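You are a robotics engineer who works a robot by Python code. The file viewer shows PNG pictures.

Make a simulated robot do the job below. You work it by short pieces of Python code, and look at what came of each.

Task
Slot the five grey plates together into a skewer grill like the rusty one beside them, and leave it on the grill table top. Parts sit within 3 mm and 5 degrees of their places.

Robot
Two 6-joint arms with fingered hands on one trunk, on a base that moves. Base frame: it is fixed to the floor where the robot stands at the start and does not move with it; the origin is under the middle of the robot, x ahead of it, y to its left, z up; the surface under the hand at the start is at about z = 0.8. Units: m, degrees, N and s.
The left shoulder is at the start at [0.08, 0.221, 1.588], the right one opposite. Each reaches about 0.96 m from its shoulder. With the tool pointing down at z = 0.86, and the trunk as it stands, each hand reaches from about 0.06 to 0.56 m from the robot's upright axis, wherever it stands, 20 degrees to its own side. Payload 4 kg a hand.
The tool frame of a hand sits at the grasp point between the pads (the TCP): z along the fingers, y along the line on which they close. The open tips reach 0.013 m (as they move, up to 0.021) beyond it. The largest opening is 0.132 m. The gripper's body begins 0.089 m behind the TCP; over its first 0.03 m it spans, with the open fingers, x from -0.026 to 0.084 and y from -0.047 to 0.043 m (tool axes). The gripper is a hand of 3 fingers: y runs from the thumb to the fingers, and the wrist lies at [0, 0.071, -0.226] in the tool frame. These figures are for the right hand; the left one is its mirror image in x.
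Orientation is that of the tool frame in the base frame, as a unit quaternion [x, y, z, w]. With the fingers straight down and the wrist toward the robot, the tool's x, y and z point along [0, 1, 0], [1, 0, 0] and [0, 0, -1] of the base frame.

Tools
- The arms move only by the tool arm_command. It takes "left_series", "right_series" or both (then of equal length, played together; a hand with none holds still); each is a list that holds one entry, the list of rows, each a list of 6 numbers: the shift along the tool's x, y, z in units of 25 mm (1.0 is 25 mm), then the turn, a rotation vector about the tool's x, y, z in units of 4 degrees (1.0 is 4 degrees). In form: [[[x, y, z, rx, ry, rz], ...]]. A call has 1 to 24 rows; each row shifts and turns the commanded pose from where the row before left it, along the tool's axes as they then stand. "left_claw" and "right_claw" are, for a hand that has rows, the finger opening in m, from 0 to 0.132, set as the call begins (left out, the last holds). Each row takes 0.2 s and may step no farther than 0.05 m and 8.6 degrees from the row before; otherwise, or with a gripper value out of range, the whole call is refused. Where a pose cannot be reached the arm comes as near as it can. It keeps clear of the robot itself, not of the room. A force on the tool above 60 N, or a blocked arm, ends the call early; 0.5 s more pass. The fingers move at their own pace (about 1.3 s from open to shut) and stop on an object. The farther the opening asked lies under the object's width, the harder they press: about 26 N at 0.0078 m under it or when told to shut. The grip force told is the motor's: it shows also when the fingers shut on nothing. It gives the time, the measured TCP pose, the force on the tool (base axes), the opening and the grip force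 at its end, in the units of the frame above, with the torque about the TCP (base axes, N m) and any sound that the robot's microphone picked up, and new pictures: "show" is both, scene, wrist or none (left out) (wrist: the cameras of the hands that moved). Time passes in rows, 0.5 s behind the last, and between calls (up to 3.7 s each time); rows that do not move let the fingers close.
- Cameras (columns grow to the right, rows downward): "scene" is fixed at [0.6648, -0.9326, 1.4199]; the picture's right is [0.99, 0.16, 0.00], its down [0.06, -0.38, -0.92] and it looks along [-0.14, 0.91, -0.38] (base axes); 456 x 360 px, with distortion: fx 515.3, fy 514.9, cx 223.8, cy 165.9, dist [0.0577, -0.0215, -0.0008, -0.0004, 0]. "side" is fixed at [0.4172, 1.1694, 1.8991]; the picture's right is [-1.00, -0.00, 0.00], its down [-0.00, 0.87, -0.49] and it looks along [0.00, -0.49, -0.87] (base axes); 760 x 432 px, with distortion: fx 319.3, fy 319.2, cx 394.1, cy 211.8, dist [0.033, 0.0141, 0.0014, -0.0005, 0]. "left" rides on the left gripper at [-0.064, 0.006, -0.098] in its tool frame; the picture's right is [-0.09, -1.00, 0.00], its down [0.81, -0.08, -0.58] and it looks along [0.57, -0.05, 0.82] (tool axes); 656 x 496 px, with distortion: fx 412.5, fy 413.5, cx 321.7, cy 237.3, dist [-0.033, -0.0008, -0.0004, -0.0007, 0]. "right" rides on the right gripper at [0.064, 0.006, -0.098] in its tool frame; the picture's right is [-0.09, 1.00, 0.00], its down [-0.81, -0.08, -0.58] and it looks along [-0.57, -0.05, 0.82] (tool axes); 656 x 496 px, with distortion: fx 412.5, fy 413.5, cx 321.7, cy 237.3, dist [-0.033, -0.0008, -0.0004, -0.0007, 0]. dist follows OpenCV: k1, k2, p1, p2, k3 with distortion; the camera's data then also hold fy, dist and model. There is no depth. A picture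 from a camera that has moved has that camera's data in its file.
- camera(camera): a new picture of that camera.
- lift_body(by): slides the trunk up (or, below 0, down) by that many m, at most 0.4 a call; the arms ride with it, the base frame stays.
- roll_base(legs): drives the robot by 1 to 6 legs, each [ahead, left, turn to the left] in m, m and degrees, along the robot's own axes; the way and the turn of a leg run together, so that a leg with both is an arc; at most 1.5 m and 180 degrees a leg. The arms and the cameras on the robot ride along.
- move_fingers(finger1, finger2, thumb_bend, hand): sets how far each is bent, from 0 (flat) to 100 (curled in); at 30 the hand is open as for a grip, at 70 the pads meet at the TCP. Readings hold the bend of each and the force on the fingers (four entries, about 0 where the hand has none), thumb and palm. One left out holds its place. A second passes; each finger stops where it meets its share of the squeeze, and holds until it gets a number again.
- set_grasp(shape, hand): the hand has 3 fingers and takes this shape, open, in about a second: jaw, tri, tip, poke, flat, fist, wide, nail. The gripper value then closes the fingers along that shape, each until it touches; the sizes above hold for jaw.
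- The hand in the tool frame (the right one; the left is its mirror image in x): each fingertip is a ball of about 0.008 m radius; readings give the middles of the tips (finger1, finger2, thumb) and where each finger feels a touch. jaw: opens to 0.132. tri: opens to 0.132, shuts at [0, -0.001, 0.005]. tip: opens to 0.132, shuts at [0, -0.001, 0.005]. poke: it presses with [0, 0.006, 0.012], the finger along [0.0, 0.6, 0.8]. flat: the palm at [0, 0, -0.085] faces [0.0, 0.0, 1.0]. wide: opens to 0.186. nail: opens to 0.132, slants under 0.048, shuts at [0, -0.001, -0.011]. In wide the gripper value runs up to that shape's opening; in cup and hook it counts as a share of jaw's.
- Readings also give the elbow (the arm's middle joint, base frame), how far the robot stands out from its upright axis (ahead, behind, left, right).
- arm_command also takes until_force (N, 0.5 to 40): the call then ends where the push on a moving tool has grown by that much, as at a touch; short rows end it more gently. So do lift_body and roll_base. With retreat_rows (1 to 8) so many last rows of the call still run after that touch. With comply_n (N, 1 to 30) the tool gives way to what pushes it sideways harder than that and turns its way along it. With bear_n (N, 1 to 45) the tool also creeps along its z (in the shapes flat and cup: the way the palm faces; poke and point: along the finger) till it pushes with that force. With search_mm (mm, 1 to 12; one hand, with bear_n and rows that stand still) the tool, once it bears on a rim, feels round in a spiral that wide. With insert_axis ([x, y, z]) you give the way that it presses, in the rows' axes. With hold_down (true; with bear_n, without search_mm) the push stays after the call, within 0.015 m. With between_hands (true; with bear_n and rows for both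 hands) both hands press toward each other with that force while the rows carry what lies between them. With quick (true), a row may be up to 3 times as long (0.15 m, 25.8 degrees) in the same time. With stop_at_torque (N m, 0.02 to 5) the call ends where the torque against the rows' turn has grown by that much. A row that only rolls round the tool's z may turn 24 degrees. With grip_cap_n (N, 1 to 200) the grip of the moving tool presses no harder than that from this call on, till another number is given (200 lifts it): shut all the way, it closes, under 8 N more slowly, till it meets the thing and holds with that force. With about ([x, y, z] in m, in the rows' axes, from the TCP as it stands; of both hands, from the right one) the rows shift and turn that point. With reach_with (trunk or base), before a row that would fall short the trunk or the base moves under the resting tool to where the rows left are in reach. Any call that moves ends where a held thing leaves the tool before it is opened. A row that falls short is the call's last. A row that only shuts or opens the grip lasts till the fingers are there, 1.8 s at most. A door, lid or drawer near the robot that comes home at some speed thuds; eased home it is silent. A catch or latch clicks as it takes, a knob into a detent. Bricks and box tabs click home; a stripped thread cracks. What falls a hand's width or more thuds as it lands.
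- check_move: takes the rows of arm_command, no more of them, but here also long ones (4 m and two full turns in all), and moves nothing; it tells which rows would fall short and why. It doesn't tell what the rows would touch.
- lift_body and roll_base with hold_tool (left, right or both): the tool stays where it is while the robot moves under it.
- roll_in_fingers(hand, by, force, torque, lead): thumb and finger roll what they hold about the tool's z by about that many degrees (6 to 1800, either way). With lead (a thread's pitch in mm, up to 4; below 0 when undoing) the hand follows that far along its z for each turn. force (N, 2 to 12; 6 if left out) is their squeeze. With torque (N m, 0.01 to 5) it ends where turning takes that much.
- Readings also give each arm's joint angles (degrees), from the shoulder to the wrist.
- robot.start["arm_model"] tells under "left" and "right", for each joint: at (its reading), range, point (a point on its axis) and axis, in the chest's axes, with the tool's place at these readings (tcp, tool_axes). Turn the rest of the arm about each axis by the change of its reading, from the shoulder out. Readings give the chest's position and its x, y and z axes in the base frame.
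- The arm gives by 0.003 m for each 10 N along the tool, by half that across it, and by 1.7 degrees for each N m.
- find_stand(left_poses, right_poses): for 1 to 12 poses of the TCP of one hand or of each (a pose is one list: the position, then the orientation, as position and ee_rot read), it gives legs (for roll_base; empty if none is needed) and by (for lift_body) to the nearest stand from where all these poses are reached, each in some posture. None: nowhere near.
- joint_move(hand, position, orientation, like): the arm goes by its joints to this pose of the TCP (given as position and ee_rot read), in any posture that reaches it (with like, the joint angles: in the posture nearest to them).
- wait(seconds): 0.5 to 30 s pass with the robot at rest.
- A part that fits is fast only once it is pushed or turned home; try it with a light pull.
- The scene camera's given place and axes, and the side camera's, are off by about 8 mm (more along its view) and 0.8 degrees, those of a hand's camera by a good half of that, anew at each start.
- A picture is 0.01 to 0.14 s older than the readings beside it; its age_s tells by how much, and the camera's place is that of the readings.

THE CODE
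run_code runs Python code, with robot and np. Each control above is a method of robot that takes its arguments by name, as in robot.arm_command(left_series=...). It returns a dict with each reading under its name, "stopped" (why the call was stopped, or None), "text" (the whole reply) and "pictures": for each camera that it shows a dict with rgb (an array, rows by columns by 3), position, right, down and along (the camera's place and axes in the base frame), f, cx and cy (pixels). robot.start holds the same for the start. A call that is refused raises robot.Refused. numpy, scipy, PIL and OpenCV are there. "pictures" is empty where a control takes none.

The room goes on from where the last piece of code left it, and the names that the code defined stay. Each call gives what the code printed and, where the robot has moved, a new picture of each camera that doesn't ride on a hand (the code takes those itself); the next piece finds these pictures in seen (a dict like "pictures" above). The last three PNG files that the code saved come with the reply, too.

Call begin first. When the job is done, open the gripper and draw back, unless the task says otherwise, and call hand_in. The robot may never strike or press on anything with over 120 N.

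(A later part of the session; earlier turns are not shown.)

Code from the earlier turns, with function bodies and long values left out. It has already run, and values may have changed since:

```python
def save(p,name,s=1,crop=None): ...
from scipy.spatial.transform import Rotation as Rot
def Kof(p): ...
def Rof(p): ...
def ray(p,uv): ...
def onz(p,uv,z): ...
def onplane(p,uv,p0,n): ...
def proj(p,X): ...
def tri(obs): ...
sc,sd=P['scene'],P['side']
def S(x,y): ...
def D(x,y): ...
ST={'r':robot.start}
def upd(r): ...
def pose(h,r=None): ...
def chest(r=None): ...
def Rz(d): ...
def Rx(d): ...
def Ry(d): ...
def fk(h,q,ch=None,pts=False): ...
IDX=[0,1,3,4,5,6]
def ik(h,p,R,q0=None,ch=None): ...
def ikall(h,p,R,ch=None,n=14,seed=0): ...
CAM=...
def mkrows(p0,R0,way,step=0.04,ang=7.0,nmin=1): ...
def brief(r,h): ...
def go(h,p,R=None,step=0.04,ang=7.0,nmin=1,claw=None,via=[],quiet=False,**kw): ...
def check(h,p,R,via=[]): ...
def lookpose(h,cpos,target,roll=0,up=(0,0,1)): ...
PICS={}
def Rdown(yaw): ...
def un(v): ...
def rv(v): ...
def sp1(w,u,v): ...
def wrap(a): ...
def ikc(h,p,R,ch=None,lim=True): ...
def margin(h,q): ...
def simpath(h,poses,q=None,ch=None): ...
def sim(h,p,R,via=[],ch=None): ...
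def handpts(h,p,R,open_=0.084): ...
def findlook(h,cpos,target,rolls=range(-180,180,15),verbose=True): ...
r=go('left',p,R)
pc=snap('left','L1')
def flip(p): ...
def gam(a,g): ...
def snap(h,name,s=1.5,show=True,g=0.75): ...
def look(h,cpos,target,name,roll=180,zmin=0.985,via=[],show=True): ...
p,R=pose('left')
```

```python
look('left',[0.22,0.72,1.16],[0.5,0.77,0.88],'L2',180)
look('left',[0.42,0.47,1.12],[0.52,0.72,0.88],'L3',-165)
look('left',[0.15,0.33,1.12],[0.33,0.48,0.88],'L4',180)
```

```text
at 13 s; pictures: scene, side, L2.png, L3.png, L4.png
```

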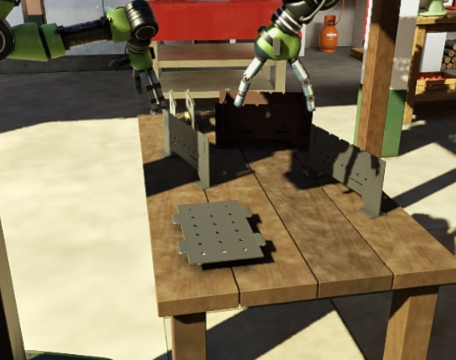

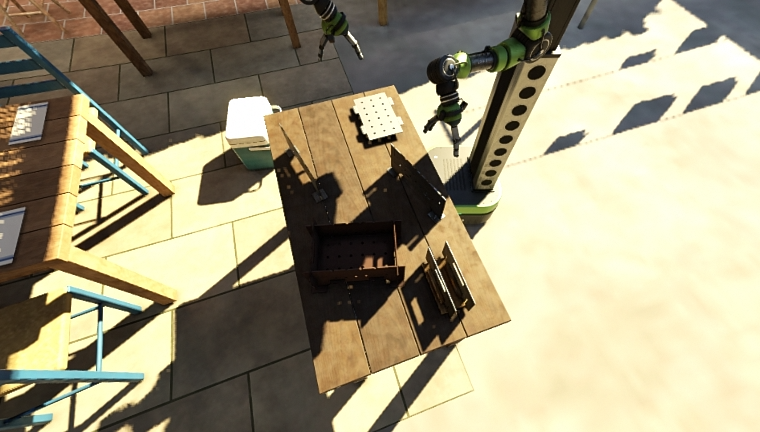

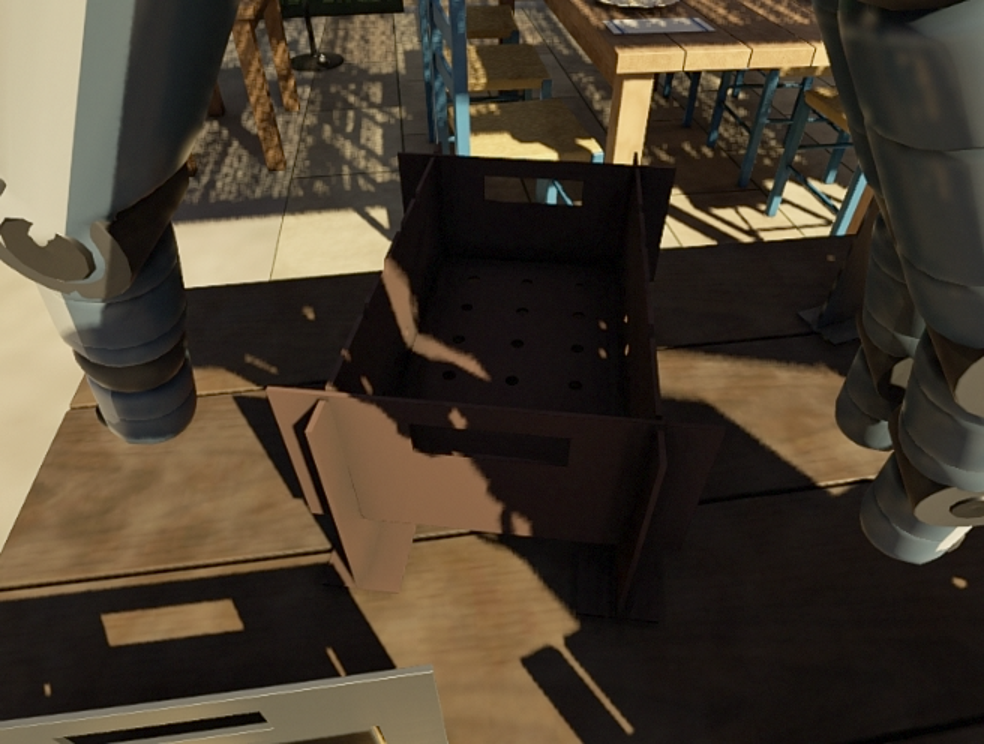

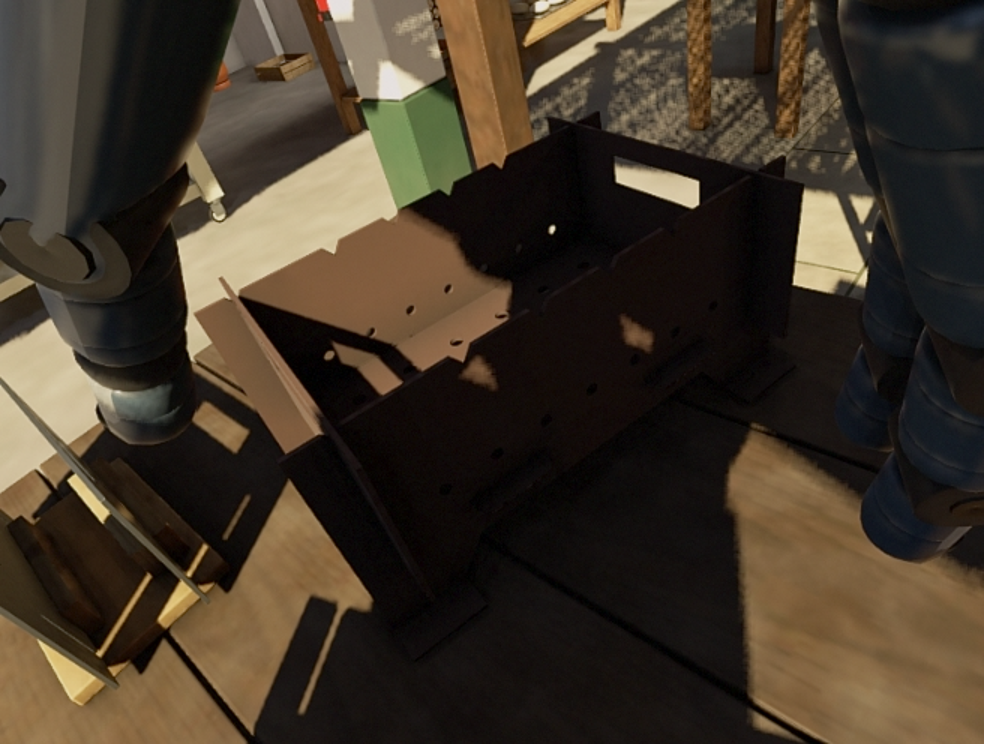

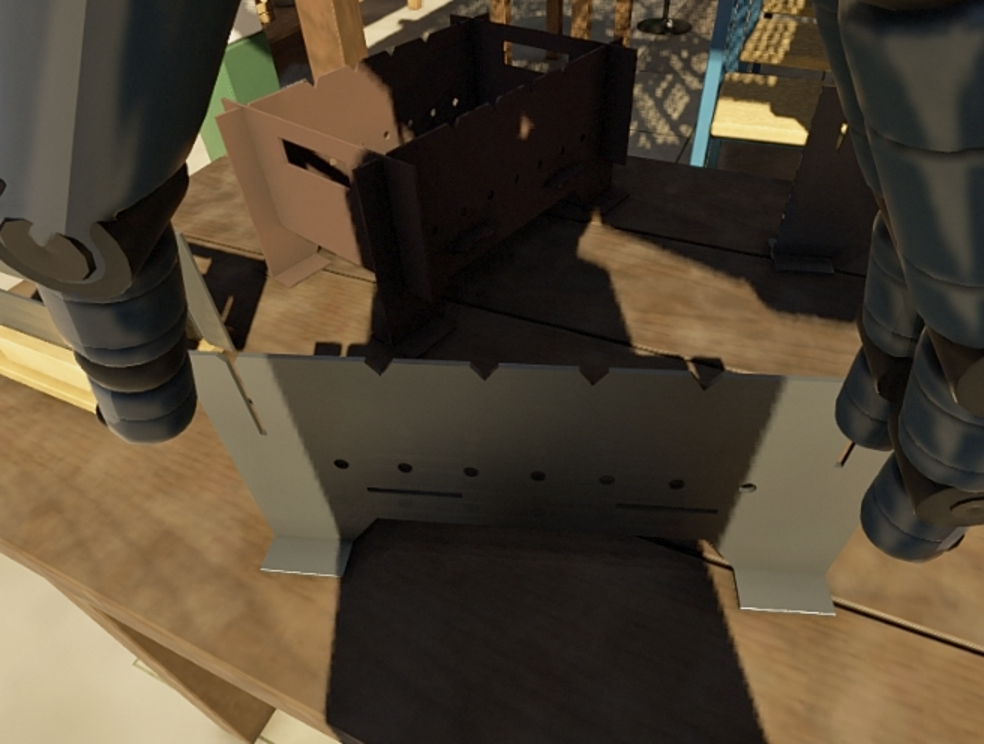

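```python
findlook('right',[0.60,-0.27,1.05],[0.49,0.05,0.83],rolls=range(120,241,15));print()
findlook('right',[0.58,-0.27,0.90],[0.49,0.05,0.83],rolls=range(120,241,15));print()
findlook('left',[0.25,0.0,1.0],[0.49,0.08,0.83],rolls=range(120,241,15));print()
```

```text
120 [ 0.572 -0.177  0.985] zmin end 0.914 path 0.914 margin -38 jump 7 [[20, 13, 0, 59, 88, -87, 70], [20, 13, 0, 59, -92, 87, -110]]
135 [ 0.571 -0.177  0.984] zmin end 0.92 path 0.92 margin -47 jump 7 [[18, 9, 0, 70, 80, -76, 88], [18, 9, 0, 70, -100, 76, -92]]
150 [ 0.571 -0.178  0.984] zmin end 0.928 path 0.928 margin -54 jump 7 [[15, 8, 0, 76, 69, -69, 107], [15, 8, 0, 76, -111, 69, -73]]
165 [ 0.57  -0.179  0.983] zmin end 0.941 path 0.941 margin -57 jump 7 [[11, 9, 0, 79, 55, -65, 127], [11, 9, 0, 79, -125, 65, -53]]
180 [ 0.569 -0.179  0.983] zmin end 0.957 path 0.957 margin -56 jump 6 [[8, 12, 0, 78, 41, -65, 147], [8, 12, 0, 78, -139, 65, -33]]
195 [ 0.568 -0.179  0.983] zmin end 0.946 path 0.946 margin -52 jump 6 [[5, 16, 0, 75, 29, -69, 163], [5, 16, 0, 75, -151, 69, -17]]
210 [ 0.567 -0.18   0.983] zmin end 0.93 path 0.93 margin -999 jump 0 [[4, 22, 0, 67, -161, 74, -3]]
225 [ 0.566 -0.18   0.984] zmin end 0.919 path 0.919 margin -45 jump 89 [[2, 29, 0, 55, 12, -78, -171]]
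240 [ 0.566 -0.179  0.984] zmin end 0.912 path 0.912 margin -37 jump 9 [[2, 38, 0, 36, 7, -79, -161]]

180 [ 0.55  -0.16   0.872] zmin end 0.838 path 0.838 margin -999 jump 0 [[14, 29, 0, 23, 74, -57, 114], [14, 29, 0, 23, -106, 57, -66]]

120 [0.342 0.027 0.933] zmin end 0.862 path 0.862 margin 13 jump 10 [[-44, -24, 0, 105, -6, -77, 15]]
135 [0.342 0.028 0.933] zmin end 0.868 path 0.868 margin 11 jump 10 [[-46, -19, 0, 104, -12, -90, 7]]
150 [0.341 0.028 0.932] zmin end 0.879 path 0.879 margin 7 jump 9 [[-49, -14, 0, 101, -18, -102, -2]]
165 [0.341 0.029 0.932] zmin end 0.894 path 0.894 margin 2 jump 10 [[-52, -9, 0, 96, -26, -110, -11], [-52, -9, 0, 96, 154, 110, 169]]
at 13 s; pictures: none, as the robot has not moved
```

```python
def jm(h,p,R,like=None):
    a=dict(hand=h,position=[float(x) for x in p],orientation=[float(x) for x in Rot.from_matrix(R).as_quat()])
    if like is not None: a['like']=[float(x) for x in like]
    r=upd(robot.joint_move(**a));brief(r,h);pp,RR=pose(h);print('   err',((pp-p)*1000).round(1),np.degrees(Rot.from_matrix(RR@R.T).as_rotvec()).round(2));return r
p,R=lookpose('right',np.array([0.60,-0.27,1.05]),[0.49,0.05,0.83],180)
print(sim('right',[0.55,-0.25,1.13],pose('right')[1]))
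jm('right',p+[0,-0.05,0.12],R,like=[8,12,0,78,-139,65,-33])
look('right',[0.60,-0.24,1.05],[0.49,0.05,0.83],'R1',180,zmin=0.9)
```

```text
sim margin -60.5 jump 14.1 end [  3.  95.   0. -58.  -2. -76.  -2.]
(-60.474587425768334, np.float64(14.066185305768396))
right p [ 0.5693 -0.2296  1.1023] z [-0.118  0.353 -0.928] y [-0.915 -0.402 -0.036] F [0.3, -0.1, -0.5] T [0.0, 0.02, 0.02] w 0.1321 g 0.1 q [14.5, 14.2, 0.0, 95.2, -140.3, 84.0, -25.6]  
   err [ 0.1 -0.6 -0.6] [ 0.02  0.03 -0.02]
at 21 s; pictures: scene, side, R1.png
```

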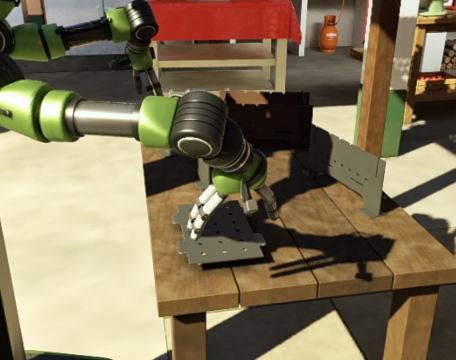

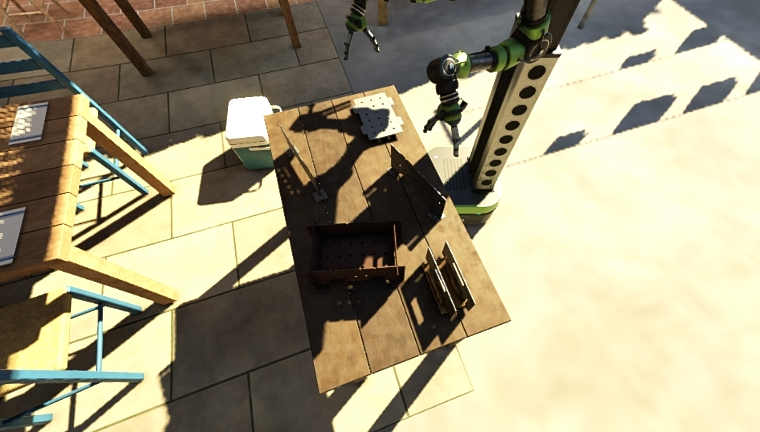

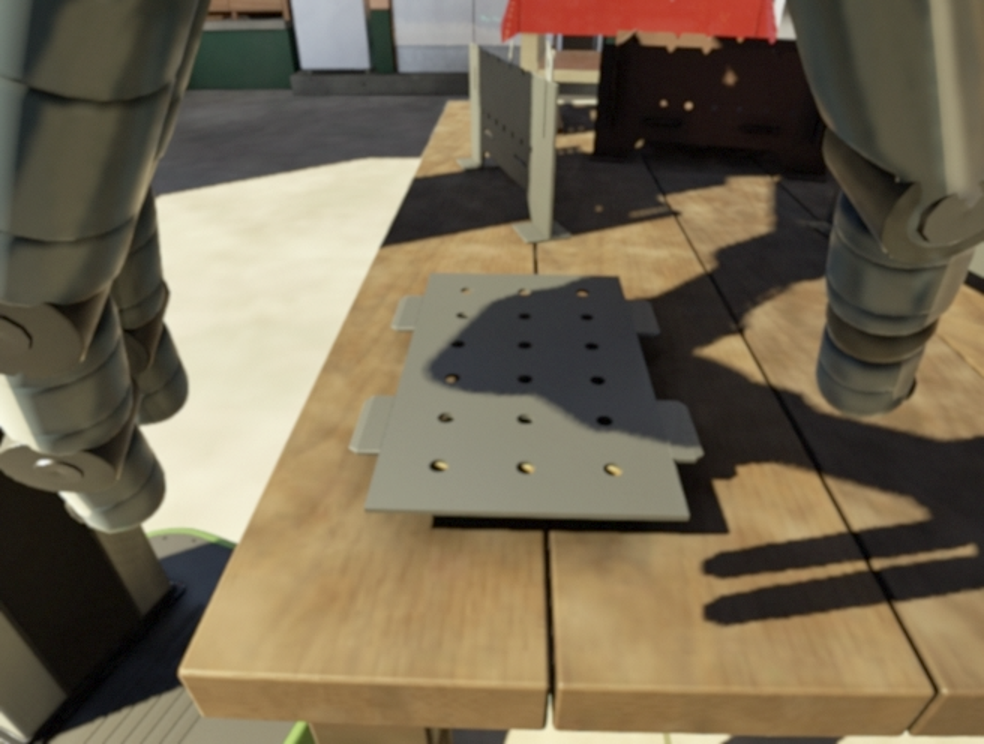

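```python
def simpath(h,poses,q=None,ch=None):
    q=np.array(q if q is not None else ST['r'][h+'_joint angles']);mm=999;jump=0;qs=[]
    for p,R in poses:
        s=[x for x in ikc(h,p,R,ch,lim=False) if x[3]>0]
        if not s: return -999,0,qs
        q2=min(s,key=lambda x:np.abs(x-q).sum());jump=max(jump,np.abs(q2-q).max());q=q2;mm=min(mm,margin(h,q));qs.append(q)
    return mm,jump,qs
c,C=chest()
for dz in(-0.05,-0.1,-0.15,-0.2):
    ch=(c+[0,0,dz],C)
    p,R=lookpose('right',np.array([0.59,-0.29,0.875]),[0.49,0.05,0.83],180)
    print(dz,[q.round() for q in ikc('left',*pose('left'),ch)],[q.round() for q in ikc('right',*pose('right'),ch)],[q.round() for q in ikc('right',p,R,ch)],p,handpts('right',p,R)[:,2].min())
```

```text
-0.05 [array([  28.,  -23.,    0.,  133.,  -45., -103.,  -91.]), array([ 28., -23.,   0., 133., 135., 103.,  89.])] [array([  4.,  11.,   0.,  88.,  36., -70., 154.]), array([   4.,   11.,    0.,   88., -144.,   70.,  -26.])] [array([ 17.,  30.,   0.,  25.,  72., -64., 119.]), array([  17.,   30.,    0.,   25., -108.,   64.,  -61.])] [ 0.5578 -0.1789  0.8564] 0.8211969766300272
-0.1 [array([  28.,  -21.,    0.,  139.,  -47., -110.,  -98.]), array([ 28., -21.,   0., 139., 133., 110.,  82.])] [array([  4.,  11.,   0.,  95.,  34., -77., 159.]), array([   4.,   11.,    0.,   95., -146.,   77.,  -21.])] [array([ 17.,  21.,   0.,  51.,  66., -70., 136.]), array([  17.,   21.,    0.,   51., -114.,   70.,  -44.])] [ 0.5578 -0.1789  0.8564] 0.8211969766300272
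-0.15 [] [array([  4.,  13.,   0., 102.,  33., -83., 163.]), array([   4.,   13.,    0.,  102., -147.,   83.,  -17.])] [array([ 17.,  17.,   0.,  65.,  63., -74., 146.]), array([  17.,   17.,    0.,   65., -117.,   74.,  -34.])] [ 0.5578 -0.1789  0.8564] 0.8211969766300272
-0.2 [] [array([  4.,  16.,   0., 106.,  33., -90., 167.]), array([   4.,   16.,    0.,  106., -147.,   90.,  -13.])] [array([ 17.,  15.,   0.,  76.,  61., -79., 154.]), array([  17.,   15.,    0.,   76., -119.,   79.,  -26.])] [ 0.5578 -0.1789  0.8564] 0.8211969766300272
at 21 s; pictures: none, as the robot has not moved
```

```python
r=upd(robot.lift_body(by=-0.08,hold_tool='both'));brief(r,'left');brief(r,'right');print(r['chest position'])
p,R=lookpose('right',np.array([0.60,-0.31,0.875]),[0.49,0.05,0.84],180)
look('right',[0.60,-0.31,0.875],[0.49,0.05,0.84],'R2',180,zmin=0.815,via=[(p+[0,0,0.08],R)])
```

```text
left p [0.2528 0.41   1.0365] z [ 0.099  0.136 -0.986] y [ 0.607 -0.793 -0.049] F [-0.4, -0.2, -0.8] T [0.03, 0.01, 0.03] w 0.1319 g 0.0 q [28.1, -22.8, 0.0, 137.3, -46.0, -106.7, -94.4]  
right p [ 0.5672 -0.1508  0.9797] z [-0.115  0.314 -0.942] y [-0.901 -0.433 -0.034] F [-0.4, 0.2, 0.2] T [-0.04, 0.0, 0.02] w 0.1321 g 0.2 q [4.1, 10.7, 0.0, 92.8, -145.0, 73.7, -23.8]  
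[0.0032, -0.0017, 1.5091]
at 25 s; pictures: scene, side, R2.png
```

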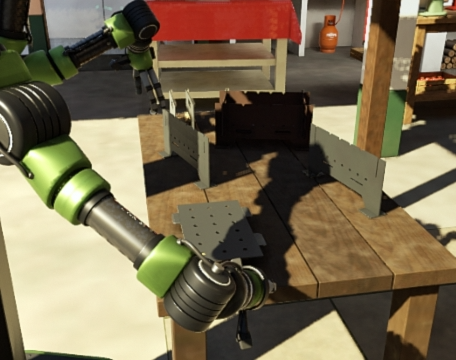

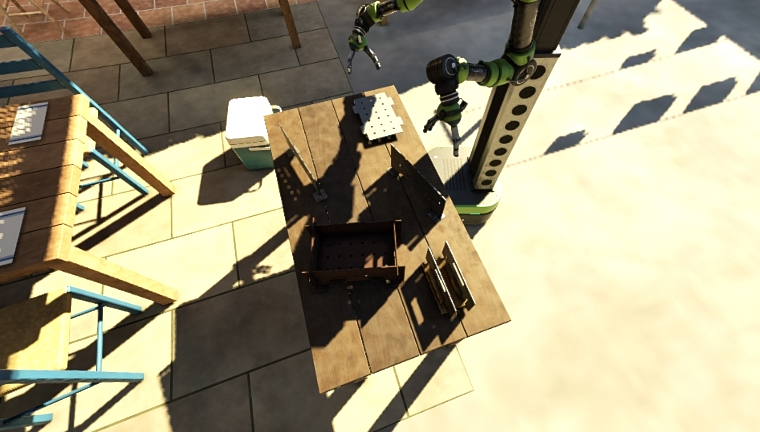

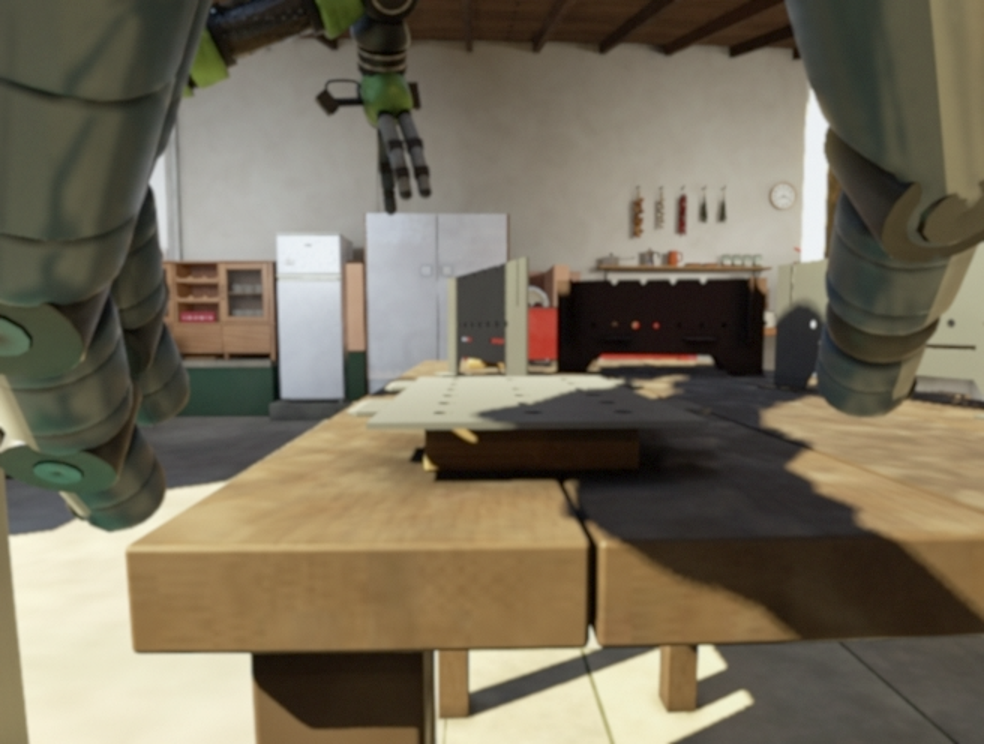

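```python
def U(x,y,s=1.5): return ((x+.5)/s-.5,(y+.5)/s-.5)
def UF(x,y): a=U(x,y);return (655-a[0],495-a[1])
R0_,R1_,R2_=PICS['R0'],PICS['R1'],PICS['R2']
print('table corner',tri([(R0_,UF(281,381)),(R1_,U(181,675)),(R2_,U(129,548))]))
print('base corner near',tri([(R0_,UF(299,312)),(R1_,U(366,510)),(R2_,U(368,425))]))
print('base corner far',tri([(R0_,UF(485,233)),(R1_,U(688,518))]))
print('hole',tri([(R0_,UF(311,262)),(R1_,U(439,465))]),tri([(R0_,UF(366,238)),(R1_,U(525,467))]),tri([(R0_,UF(423,213)),(R1_,U(612,469))]))
L4=PICS['L4']
a=onz(L4,U(261,570),0.803);b=onz(L4,U(834,614),0.803);print(a,b,np.linalg.norm(a-b))
a=onz(L4,U(273,537),0.803);b=onz(L4,U(826,574),0.803);print(a,b,np.linalg.norm(a-b))
d=un(b-a);n=np.cross(d,[0,0,1])
for nm,uv in dict(slot1a=(368,489),slot1b=(462,495),slot2a=(617,505),slot2b=(717,511),h1=(342,464),h4=(538,476),h7=(748,488),top=(540,365),vs1b=(263,433),vs1t=(222,353),vs2b=(841,465),arch=(380,519)).items():
    X=onplane(L4,U(*uv),a,n);print(nm,round((X-a)@d,4),X[2].round(4))
save(gam(L4['rgb'],0.6),'a.png',3.5,(110,215,400,420))
save(gam(PICS['L3']['rgb'],0.45),'b.png',2.5,(110,60,560,460))
save(gam(R0_['rgb'],1.2),'c.png',3.5,(310,270,620,496))
```

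```text
table corner (array([ 0.4236, -0.1563,  0.8027]), [0.0021, 0.0015, 0.0008])
base corner near (array([ 0.4687, -0.072 ,  0.8344]), [0.0011, 0.0014, 0.0012])
base corner far (array([ 0.611 , -0.0228,  0.8356]), [0.0, 0.0])
hole (array([ 0.4886, -0.0325,  0.8371]), [0.0004, 0.0004]) (array([ 0.53  , -0.0184,  0.8369]), [0.0, 0.0]) (array([ 0.5713, -0.0043,  0.8369]), [0.0001, 0.0001])
[0.2245 0.5791 0.803 ] [0.4144 0.3282 0.803 ] 0.3146422258863226
[0.2413 0.5925 0.803 ] [0.4339 0.3408 0.803 ] 0.31698159052040814
slot1a 0.0687 0.859
slot1b 0.1179 0.8588
slot2a 0.1964 0.8582
slot2b 0.2456 0.858
h1 0.0592 0.8791
h4 0.1565 0.8786
h7 0.2555 0.8783
top 0.1562 0.952
vs1b 0.0246 0.9
vs1t 0.0227 0.9514
vs2b 0.291 0.899
arch 0.0702 0.8309
at 25 s; pictures: a.png, b.png, c.png
```

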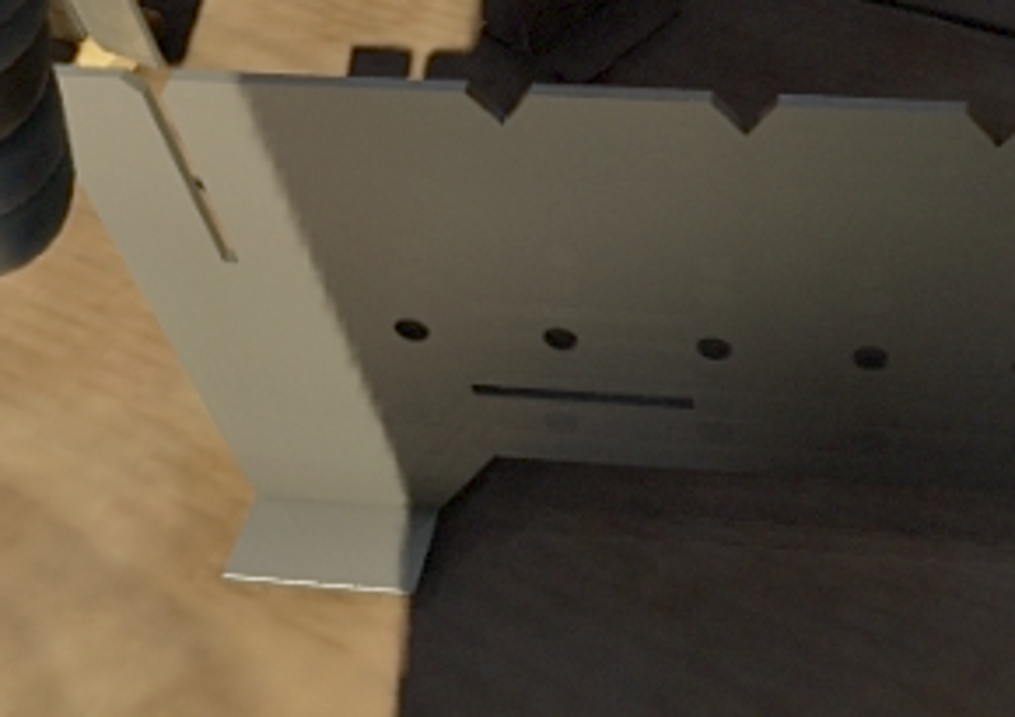

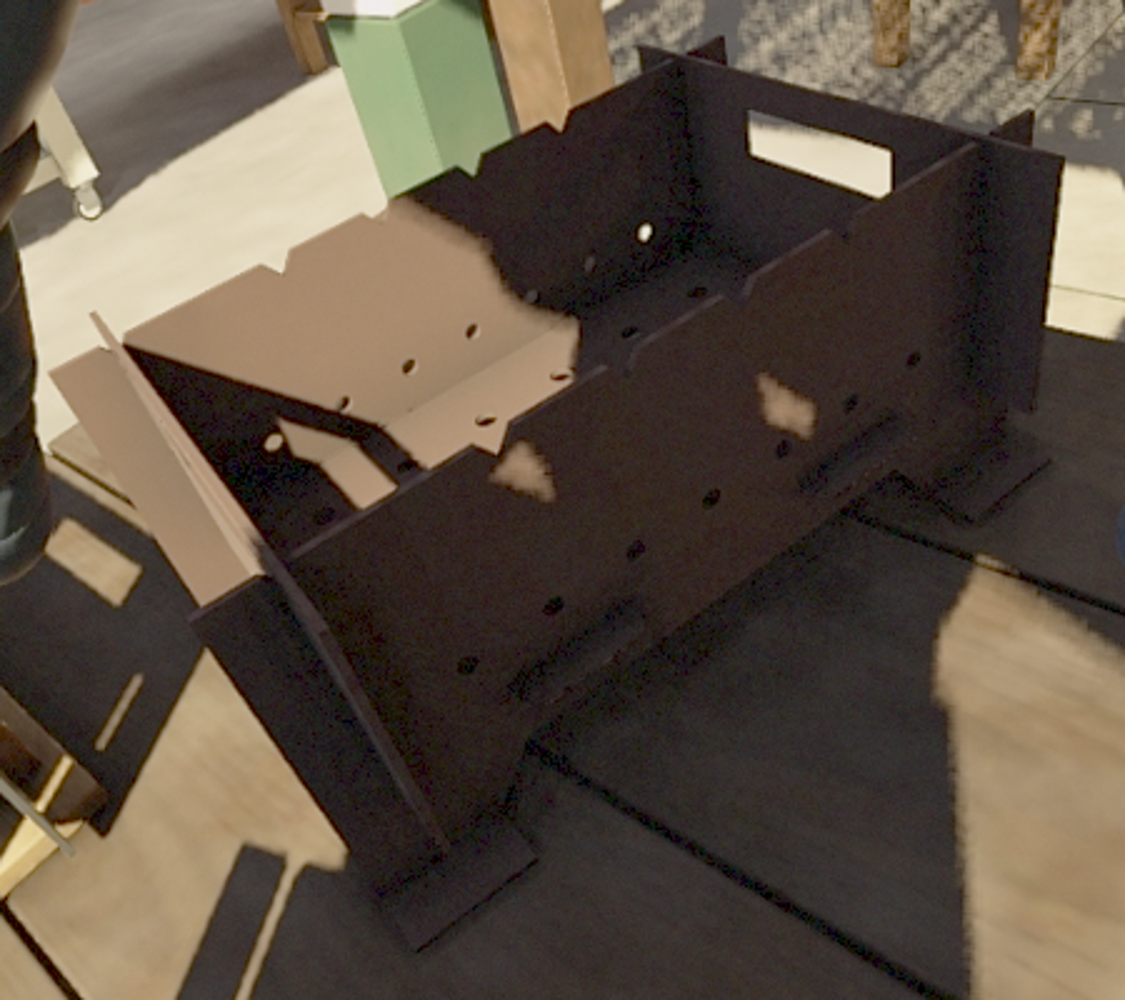

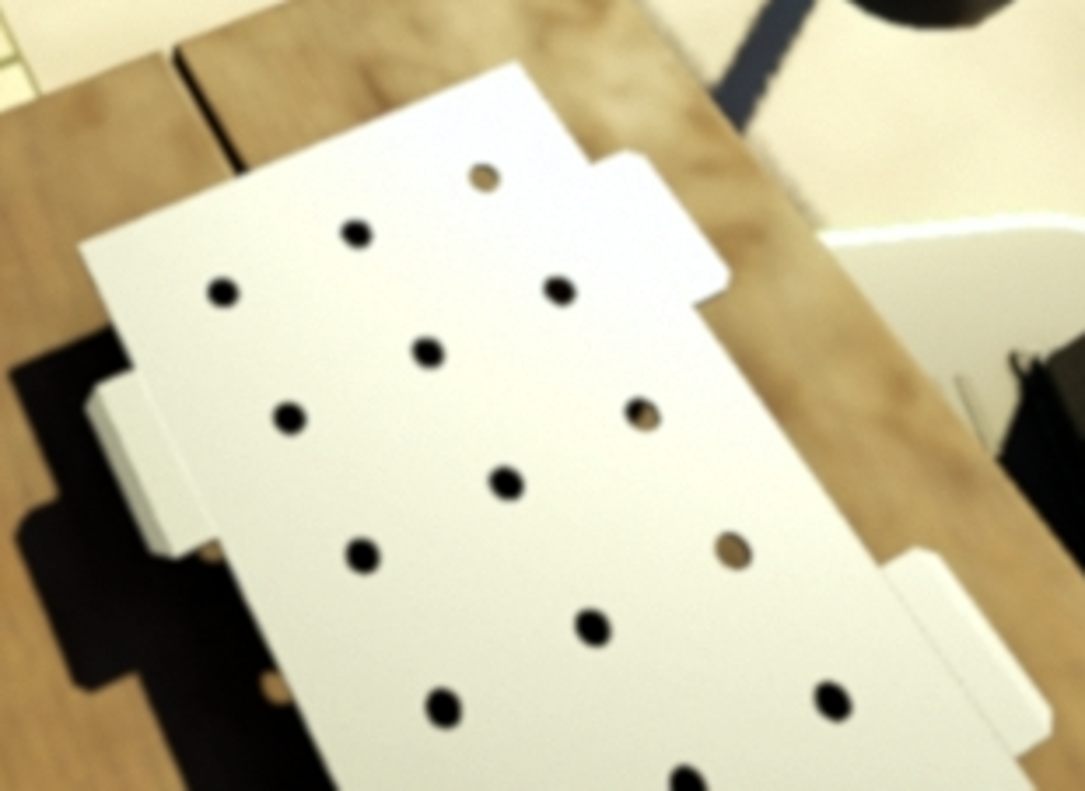

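```python
p0,R0=pose('right')
tp=np.array([0.6,-0.55,1.18]);tR=Rdown(189)
print(proj(sc,[tp,tp+[0,0,0.14]]))
sim('right',tp,tR,via=[(p0+[0,-0.03,0.1],R0)])
```

```text
[[218.9232 248.9908]
 [218.2689  92.2117]]
sim margin 11.3 jump 9.7 end [  37.   39.    0.   87. -153.   95.  -36.]
at 25 s; pictures: none, as the robot has not moved
```

```python
go('right',tp,tR,via=[(p0+[0,-0.03,0.1],R0)])
Z6=[0.]*6
def claw(h,w,n=3,**kw):
    r=upd(robot.arm_command(**{h+'_series':[[Z6]*n],h+'_claw':w},**kw));return r
ims=[]
for w in (0.04,0.02,0.003):
    r=claw('right',w,8);print(r['right_grip_width'],r['right_bend'],r['right_fingertips'],r['right_finger forces'])
    q=snap('scene','s',show=False);ims.append(q['rgb'][40:290,130:310])
save(gam(np.hstack(ims),0.7),'a.png',3)
snap('right','R3');
```

```text
right p [ 0.5981 -0.5533  1.1788] z [ 0.004  0.002 -1.   ] y [-0.988 -0.157 -0.004] F [0.0, 0.0, 0.9] T [0.0, 0.01, 0.0] w 0.1321 g 0.1 q [37.6, 38.3, 0.0, 87.5, -151.9, 94.9, -36.2]  
   right joints allow a turn about the tool's z of [20.0, -40.0]
   err [-1.9 -3.3 -1.2] [ 0.1  -0.24  0.01]
0.0404 [58.0, 58.0, 58.0] [[0.0121, 0.0287, 0.0055], [-0.0125, 0.0283, 0.0047], [-0.0007, -0.0288, 0.0039]] [0.0, 0.0, 0.0, 0.0, 0.1, 0.0]
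0.0196 [64.0, 64.0, 64.0] [[0.0119, 0.0185, 0.0055], [-0.0122, 0.0187, 0.0048], [-0.0001, -0.0192, 0.0034]] [0.0, 0.0, 0.1, 0.1, 0.0, 0.1]
0.0032 [69.0, 69.0, 69.0] [[0.0121, 0.0085, 0.0043], [-0.0124, 0.0084, 0.005], [0.0008, -0.0107, 0.0045]] [0.1, 0.0, 0.0, 0.0, 0.0, 0.0]
at 37 s; pictures: scene, side, a.png, R3.png
```

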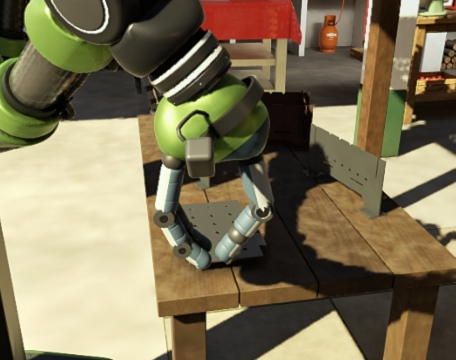

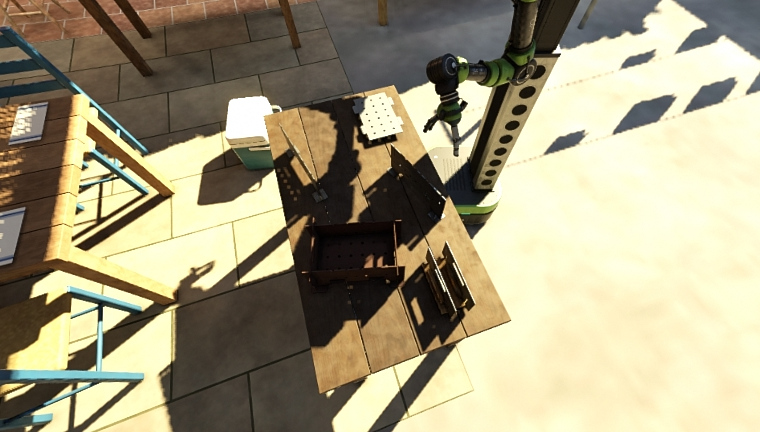

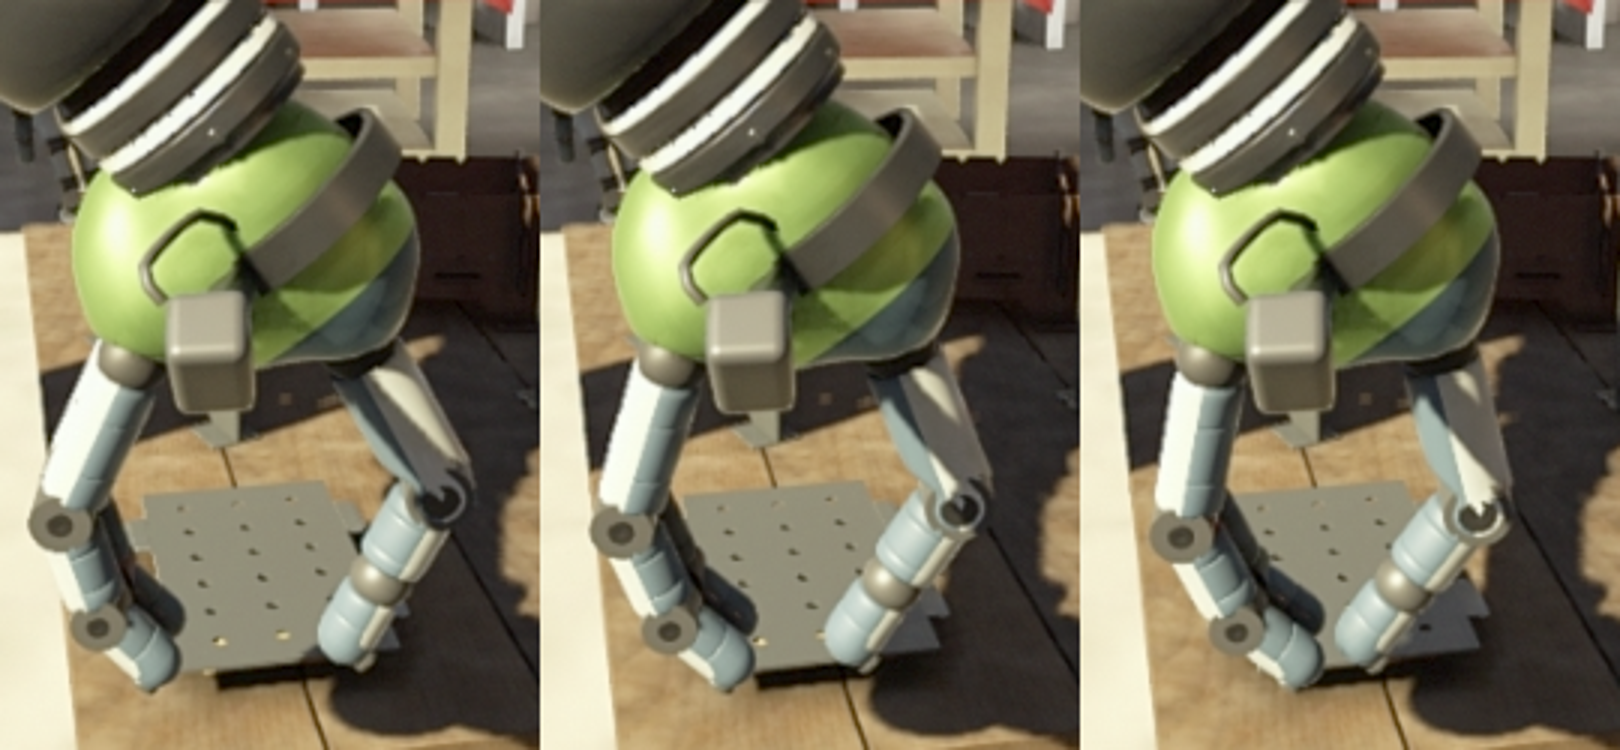

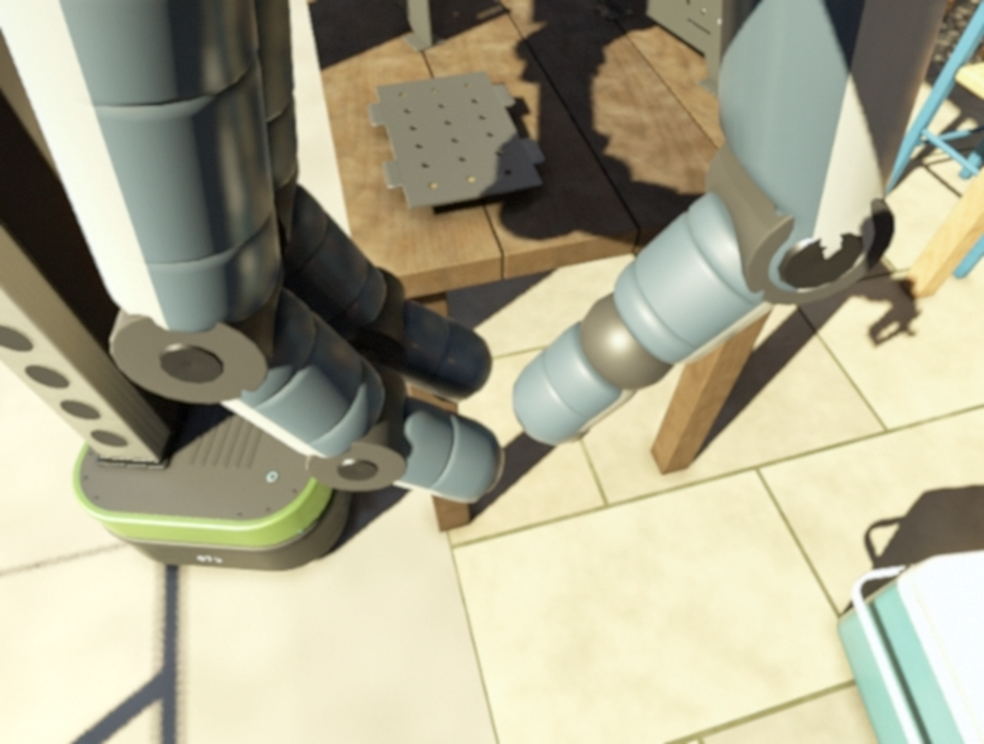

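```python
TH=18.8;RT=Rz(TH);T0=np.array([0.4236,-0.1563,0.])
def T(n,u,z): return T0+RT@np.array([n,u,z],float)
def toT(p): return (np.array(p)-T0)@RT
def Rend(h,pitch,yaw=0):
    s=1 if h=='right' else -1;a=np.radians(pitch)
    z=np.array([0,s*np.cos(a),-np.sin(a)]);y=np.array([0,s*np.sin(a),np.cos(a)])
    return RT@Rz(yaw)@np.array([np.cross(y,z),y,z]).T
def chat(n,u,z,hd=TH): return (T(n,u,z),Rz(hd))
key=[('Rpick','right',T(0.11,0.087,0.835),Rend('right',35)),('Lpick','left',T(0.18,0.323,0.835),Rend('left',35)),
('Rput','right',T(0.325,0.29,0.857),Rend('right',35)),('Lput','left',T(0.395,0.53,0.857),Rend('left',35)),
('Btake R','right',T(0.525,0.417,0.93),Rdown(TH+192)),('Btake L','left',T(0.525,0.417,0.93),Rdown(TH+192)),('Atake','left',T(0.122,0.629,0.93),Rdown(TH+199)),('Atake0','left',T(0.122,0.629,0.93),Rdown(TH+19)),
('Aput','left',T(0.26,0.41,0.93),Rdown(TH+180)),('Aput0','left',T(0.26,0.41,0.93),Rdown(TH)),('push','left',T(0.25,0.41,0.84),Rdown(TH-90)@Ry(25)),
('Etake','left',T(0.12,1.02,0.92),Rdown(TH+180)),('Eput','left',T(0.36,0.54,0.94),Rdown(TH+90)),('Eput2','left',T(0.36,0.54,0.94),Rdown(TH-90)),('Eput3','left',T(0.36,0.28,0.94),Rdown(TH+90)),('Eput4','left',T(0.36,0.28,0.94),Rdown(TH-90))]
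for z in(1.55,1.45,1.35):
    print('chest z',z)
    for nm,h,p,R in key: print('  ',nm,[(q[IDX].round().astype(int).tolist(),round(margin(h,q))) for q in ikc(h,p,R,chat(-0.25,0.47,z))])
```

```text
chest z 1.55
   Rpick [([47, 12, 55, 10, -78, -140], 32)]
   Lpick [([-32, 12, 54, 15, -59, -65], 52)]
   Rput [([11, 34, 24, 17, -62, -110], 22), ([11, 34, 24, -163, 62, 70], 1)]
   Lput []
   Btake R []
   Btake L []
   Atake [([-20, -21, 112, -27, -61, -134], 35), ([-20, -21, 112, 153, 61, 46], 11)]
   Atake0 []
   Aput [([-38, 12, 78, -27, -60, -135], 37), ([-38, 12, 78, 153, 60, 45], 11)]
   Aput0 [([-29, 36, 41, 20, -112, 30], 3), ([-29, 36, 41, -160, 112, -150], 3)]
   push [([-47, 23, 42, -42, -86, -23], 29), ([-47, 23, 42, 138, 86, 157], 15)]
   Etake [([56, 3, 88, 35, -70, 118], 45), ([56, 3, 88, -145, 70, -62], 19)]
   Eput [([-8, 26, 59, 40, -81, 93], 34), ([-8, 26, 59, -140, 81, -87], 24)]
   Eput2 [([-22, 35, 44, -37, -96, -66], 19), ([-22, 35, 44, 143, 96, 114], 19)]
   Eput3 []
   Eput4 []
chest z 1.45
   Rpick [([47, 6, 81, 10, -98, -137], 17)]
   Lpick [([-32, 6, 80, 13, -79, -60], 36)]
   Rput [([11, 21, 63, 15, -88, -102], 27)]
   Lput [([-1, 35, 40, 16, -76, -93], 38)]
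   Btake R []
   Btake L []
   Atake [([-20, -20, 128, -24, -76, -142], 19), ([-20, -20, 128, 156, 76, 38], 8)]
   Atake0 []
   Aput [([-37, 12, 94, -24, -75, -143], 29), ([-37, 12, 94, 156, 75, 37], 8)]
   Aput0 []
   push [([-47, 16, 71, -44, -102, -38], 13), ([-47, 16, 71, 136, 102, 142], 13)]
   Etake [([56, 4, 104, 32, -84, 127], 31), ([56, 4, 104, -148, 84, -53], 16)]
   Eput [([-8, 26, 77, 40, -94, 104], 21), ([-8, 26, 77, -140, 94, -76], 21)]
   Eput2 [([-22, 32, 66, -39, -111, -78], 4), ([-22, 32, 66, 141, 111, 102], 4)]
   Eput3 [([-32, 44, 45, 36, -69, 115], 43), ([-32, 44, 45, -144, 69, -65], 20)]
   Eput4 []
chest z 1.35
   Rpick [([47, 5, 98, 11, -114, -133], 1)]
   Lpick [([-32, 6, 97, 13, -95, -56], 20)]
   Rput [([11, 20, 81, 15, -104, -98], 11)]
   Lput [([-1, 31, 65, 15, -95, -87], 20)]
   Btake R []
   Btake L [([-24, 63, 23, -27, -55, -134], 21), ([-24, 63, 23, 153, 55, 46], 11)]
   Atake [([-20, -14, 141, -24, -94, -150], 6), ([-20, -14, 141, 156, 94, 30], 6)]
   Atake0 []
   Aput [([-37, 17, 105, -23, -89, -149], 23), ([-37, 17, 105, 157, 89, 31], 7)]
   Aput0 []
   push [([-47, 16, 88, -47, -114, -50], 1), ([-47, 16, 88, 133, 114, 130], 1)]
   Etake [([56, 9, 115, 33, -98, 136], 17), ([56, 9, 115, -147, 98, -44], 17)]
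   Eput [([-8, 29, 88, 42, -106, 114], 9), ([-8, 29, 88, -138, 106, -66], 9)]
   Eput2 []
   Eput3 [([-32, 45, 61, 33, -83, 125], 32), ([-32, 45, 61, -147, 83, -55], 17)]
   Eput4 []
at 37 s; pictures: none, as the robot has not moved
```

```python
r=upd(robot.lift_body(by=0.06));print(r['chest position'],r['robot x, y, heading'])
go('right',np.array([0.5,-0.3,1.15]),Rdown(180),claw=0.132)
def roll_to(n,u,hd=TH,**kw):
    x,y,h=ST['r']['robot x, y, heading'];t=T(n,u,0);d=Rz(-h)@np.array([t[0]-x,t[1]-y,0])
    legs=[]
    if abs(hd-h)>0.5:
        r=upd(robot.roll_base(legs=[[0,0,float(hd-h)]],**kw));print(r['stopped'],r['robot x, y, heading'])
        x,y,h=r['robot x, y, heading'];d=Rz(-h)@np.array([t[0]-x,t[1]-y,0])
    r=upd(robot.roll_base(legs=[[float(d[0]),float(d[1]),0]],**kw));x,y,h=r['robot x, y, heading'];print(r['stopped'],toT([x,y,0]),h);return r
r=upd(robot.roll_base(legs=[[-0.03,0.17,0]]));print(r['stopped'],r['robot x, y, heading'])
r=roll_to(-0.33,0.46)
brief(r,'left');brief(r,'right');print(r['stands out'])
```

```text
[0.0027, -0.0019, 1.5676] [0.0005, 0.0026, 0.1]
right p [ 0.5199 -0.3559  1.167 ] z [ 0.008  0.02  -1.   ] y [-0.999 -0.045 -0.009] F [-0.1, -1.0, -0.4] T [-0.02, -0.01, -0.02] w 0.1302 g 0.1 q [21.2, 10.4, 0.0, 119.3, -163.9, 91.9, -17.4]  
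   right hand out of reach, approached as far as the arm can row 7 (row 7: joint 4 at its end (1 is at the shoulder); short by 0.026 m and 2.0 degrees)
   right joints allow a turn about the tool's z of [0.0, -50.0]
   err [ 19.9 -55.9  17. ] [ 1.13 -0.49  2.59]
None [-0.0232, 0.1669, -0.1]
None [-0.0283, 0.1673, 18.7]
None [-0.3305  0.4593  0.    ] 18.8
left p [0.0678 0.6417 1.0967] z [ 0.054  0.157 -0.986] y [ 0.83  -0.556 -0.043] F [0.1, 0.7, 0.6] T [-0.04, 0.02, -0.01] w 0.1319 g 0.1 q [28.3, -22.6, 0.0, 137.7, -45.9, -107.2, -94.9]  
right p [0.567  0.0024 1.1694] z [ 0.     0.022 -1.   ] y [-0.931 -0.365 -0.008] F [-0.9, -0.7, 0.2] T [-0.02, 0.0, 0.0] w 0.1302 g 0.1 q [21.3, 10.4, 0.0, 119.3, -163.9, 91.9, -17.5]  
[0.605, 0.29, 0.485, 0.447]
at 46 s; pictures: scene, side
```

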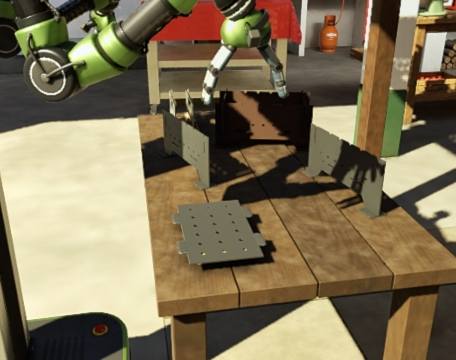

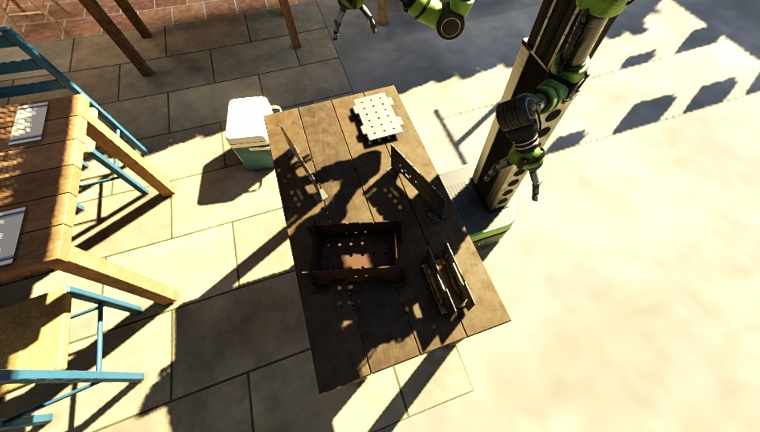

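```python
q=seen['side'];save(gam(q['rgb'],0.6),'a.png',4,(410,60,590,270))
for z in(0.25,0.3): print(z,[toT(onz(q,uv,z)).round(3) for uv in[(473,187),(491,210),(505,204),(470,240),(512,218),(440,175)]])
p,R=T(0.11,0.06,1.05),Rend('right',50);print(ikc('right',p,R))
```

```text
0.25 [array([-0.389,  0.377,  0.25 ]), array([-0.419,  0.559,  0.25 ]), array([-0.517,  0.548,  0.25 ]), array([-0.219,  0.696,  0.25 ]), array([-0.51 ,  0.646,  0.25 ]), array([-0.232,  0.228,  0.25 ])]
0.3 [array([-0.365,  0.404,  0.3  ]), array([-0.394,  0.58 ,  0.3  ]), array([-0.488,  0.57 ,  0.3  ]), array([-0.199,  0.713,  0.3  ]), array([-0.482,  0.664,  0.3  ]), array([-0.212,  0.259,  0.3  ])]
[array([  36.2699,   11.923 ,    0.    ,   94.6965,   -0.15  , -106.6199, -126.3905])]
at 46 s; pictures: a.png
```

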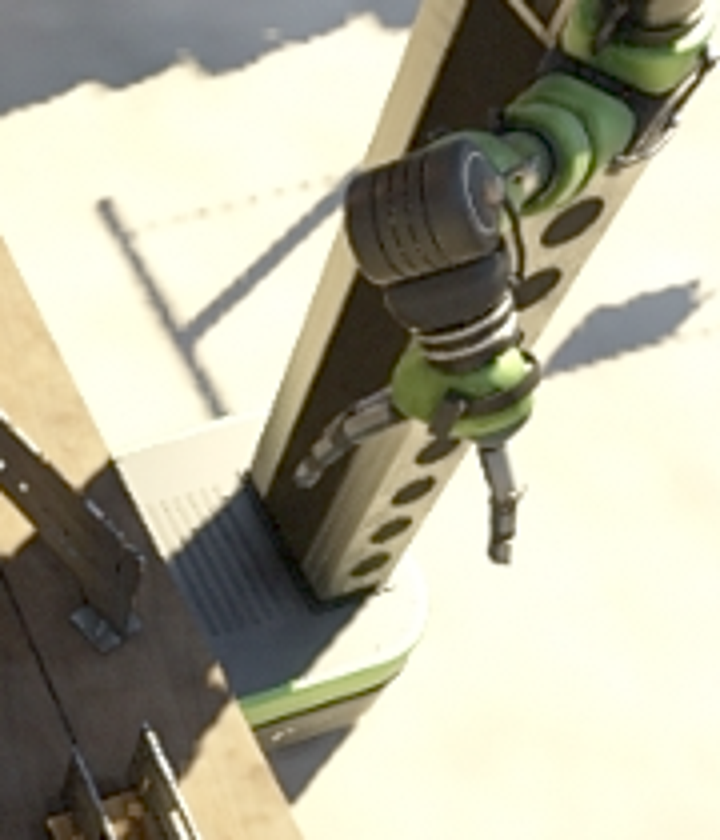

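```python
r=roll_to(-0.21,0.44)
print(r['chest position'])
p,R=T(0.2,0.06,1.05),Rend('right',45);s=ikc('right',p,R);print(s)
if s: jm('right',p,R,like=[x for x in s if x[5]<0][0])
p,R=T(0.2,0.40,1.07),Rend('left',45);s=ikc('left',p,R);print(s)
sim('left',p,R)
```

```text
None [-0.2112  0.4387  0.    ] 18.8
[0.08, 0.1929, 1.5673]
[array([  38.5076,    8.0281,    0.    ,   98.0858,    3.9497, -109.1852, -127.2965])]
right p [ 0.5944 -0.0338  1.0491] z [-0.228  0.67  -0.707] y [-0.226  0.67   0.708] F [0.8, -0.4, -0.3] T [0.03, 0.01, -0.02] w 0.1303 g 0.1 q [39.0, 7.6, 0.0, 98.7, 4.1, -109.4, -127.6]  
   err [ 0.8  1.2 -0.9] [ 0.01  0.09 -0.08]
[array([ -24.0515,   -0.8742,    0.    ,  111.9381,    5.024 , -108.9448,  -64.2421])]
sim margin -7.8 jump 4.6 end [ -24.   -1.    0.  112.    5. -109.  -64.]
at 53 s; pictures: scene, side
```

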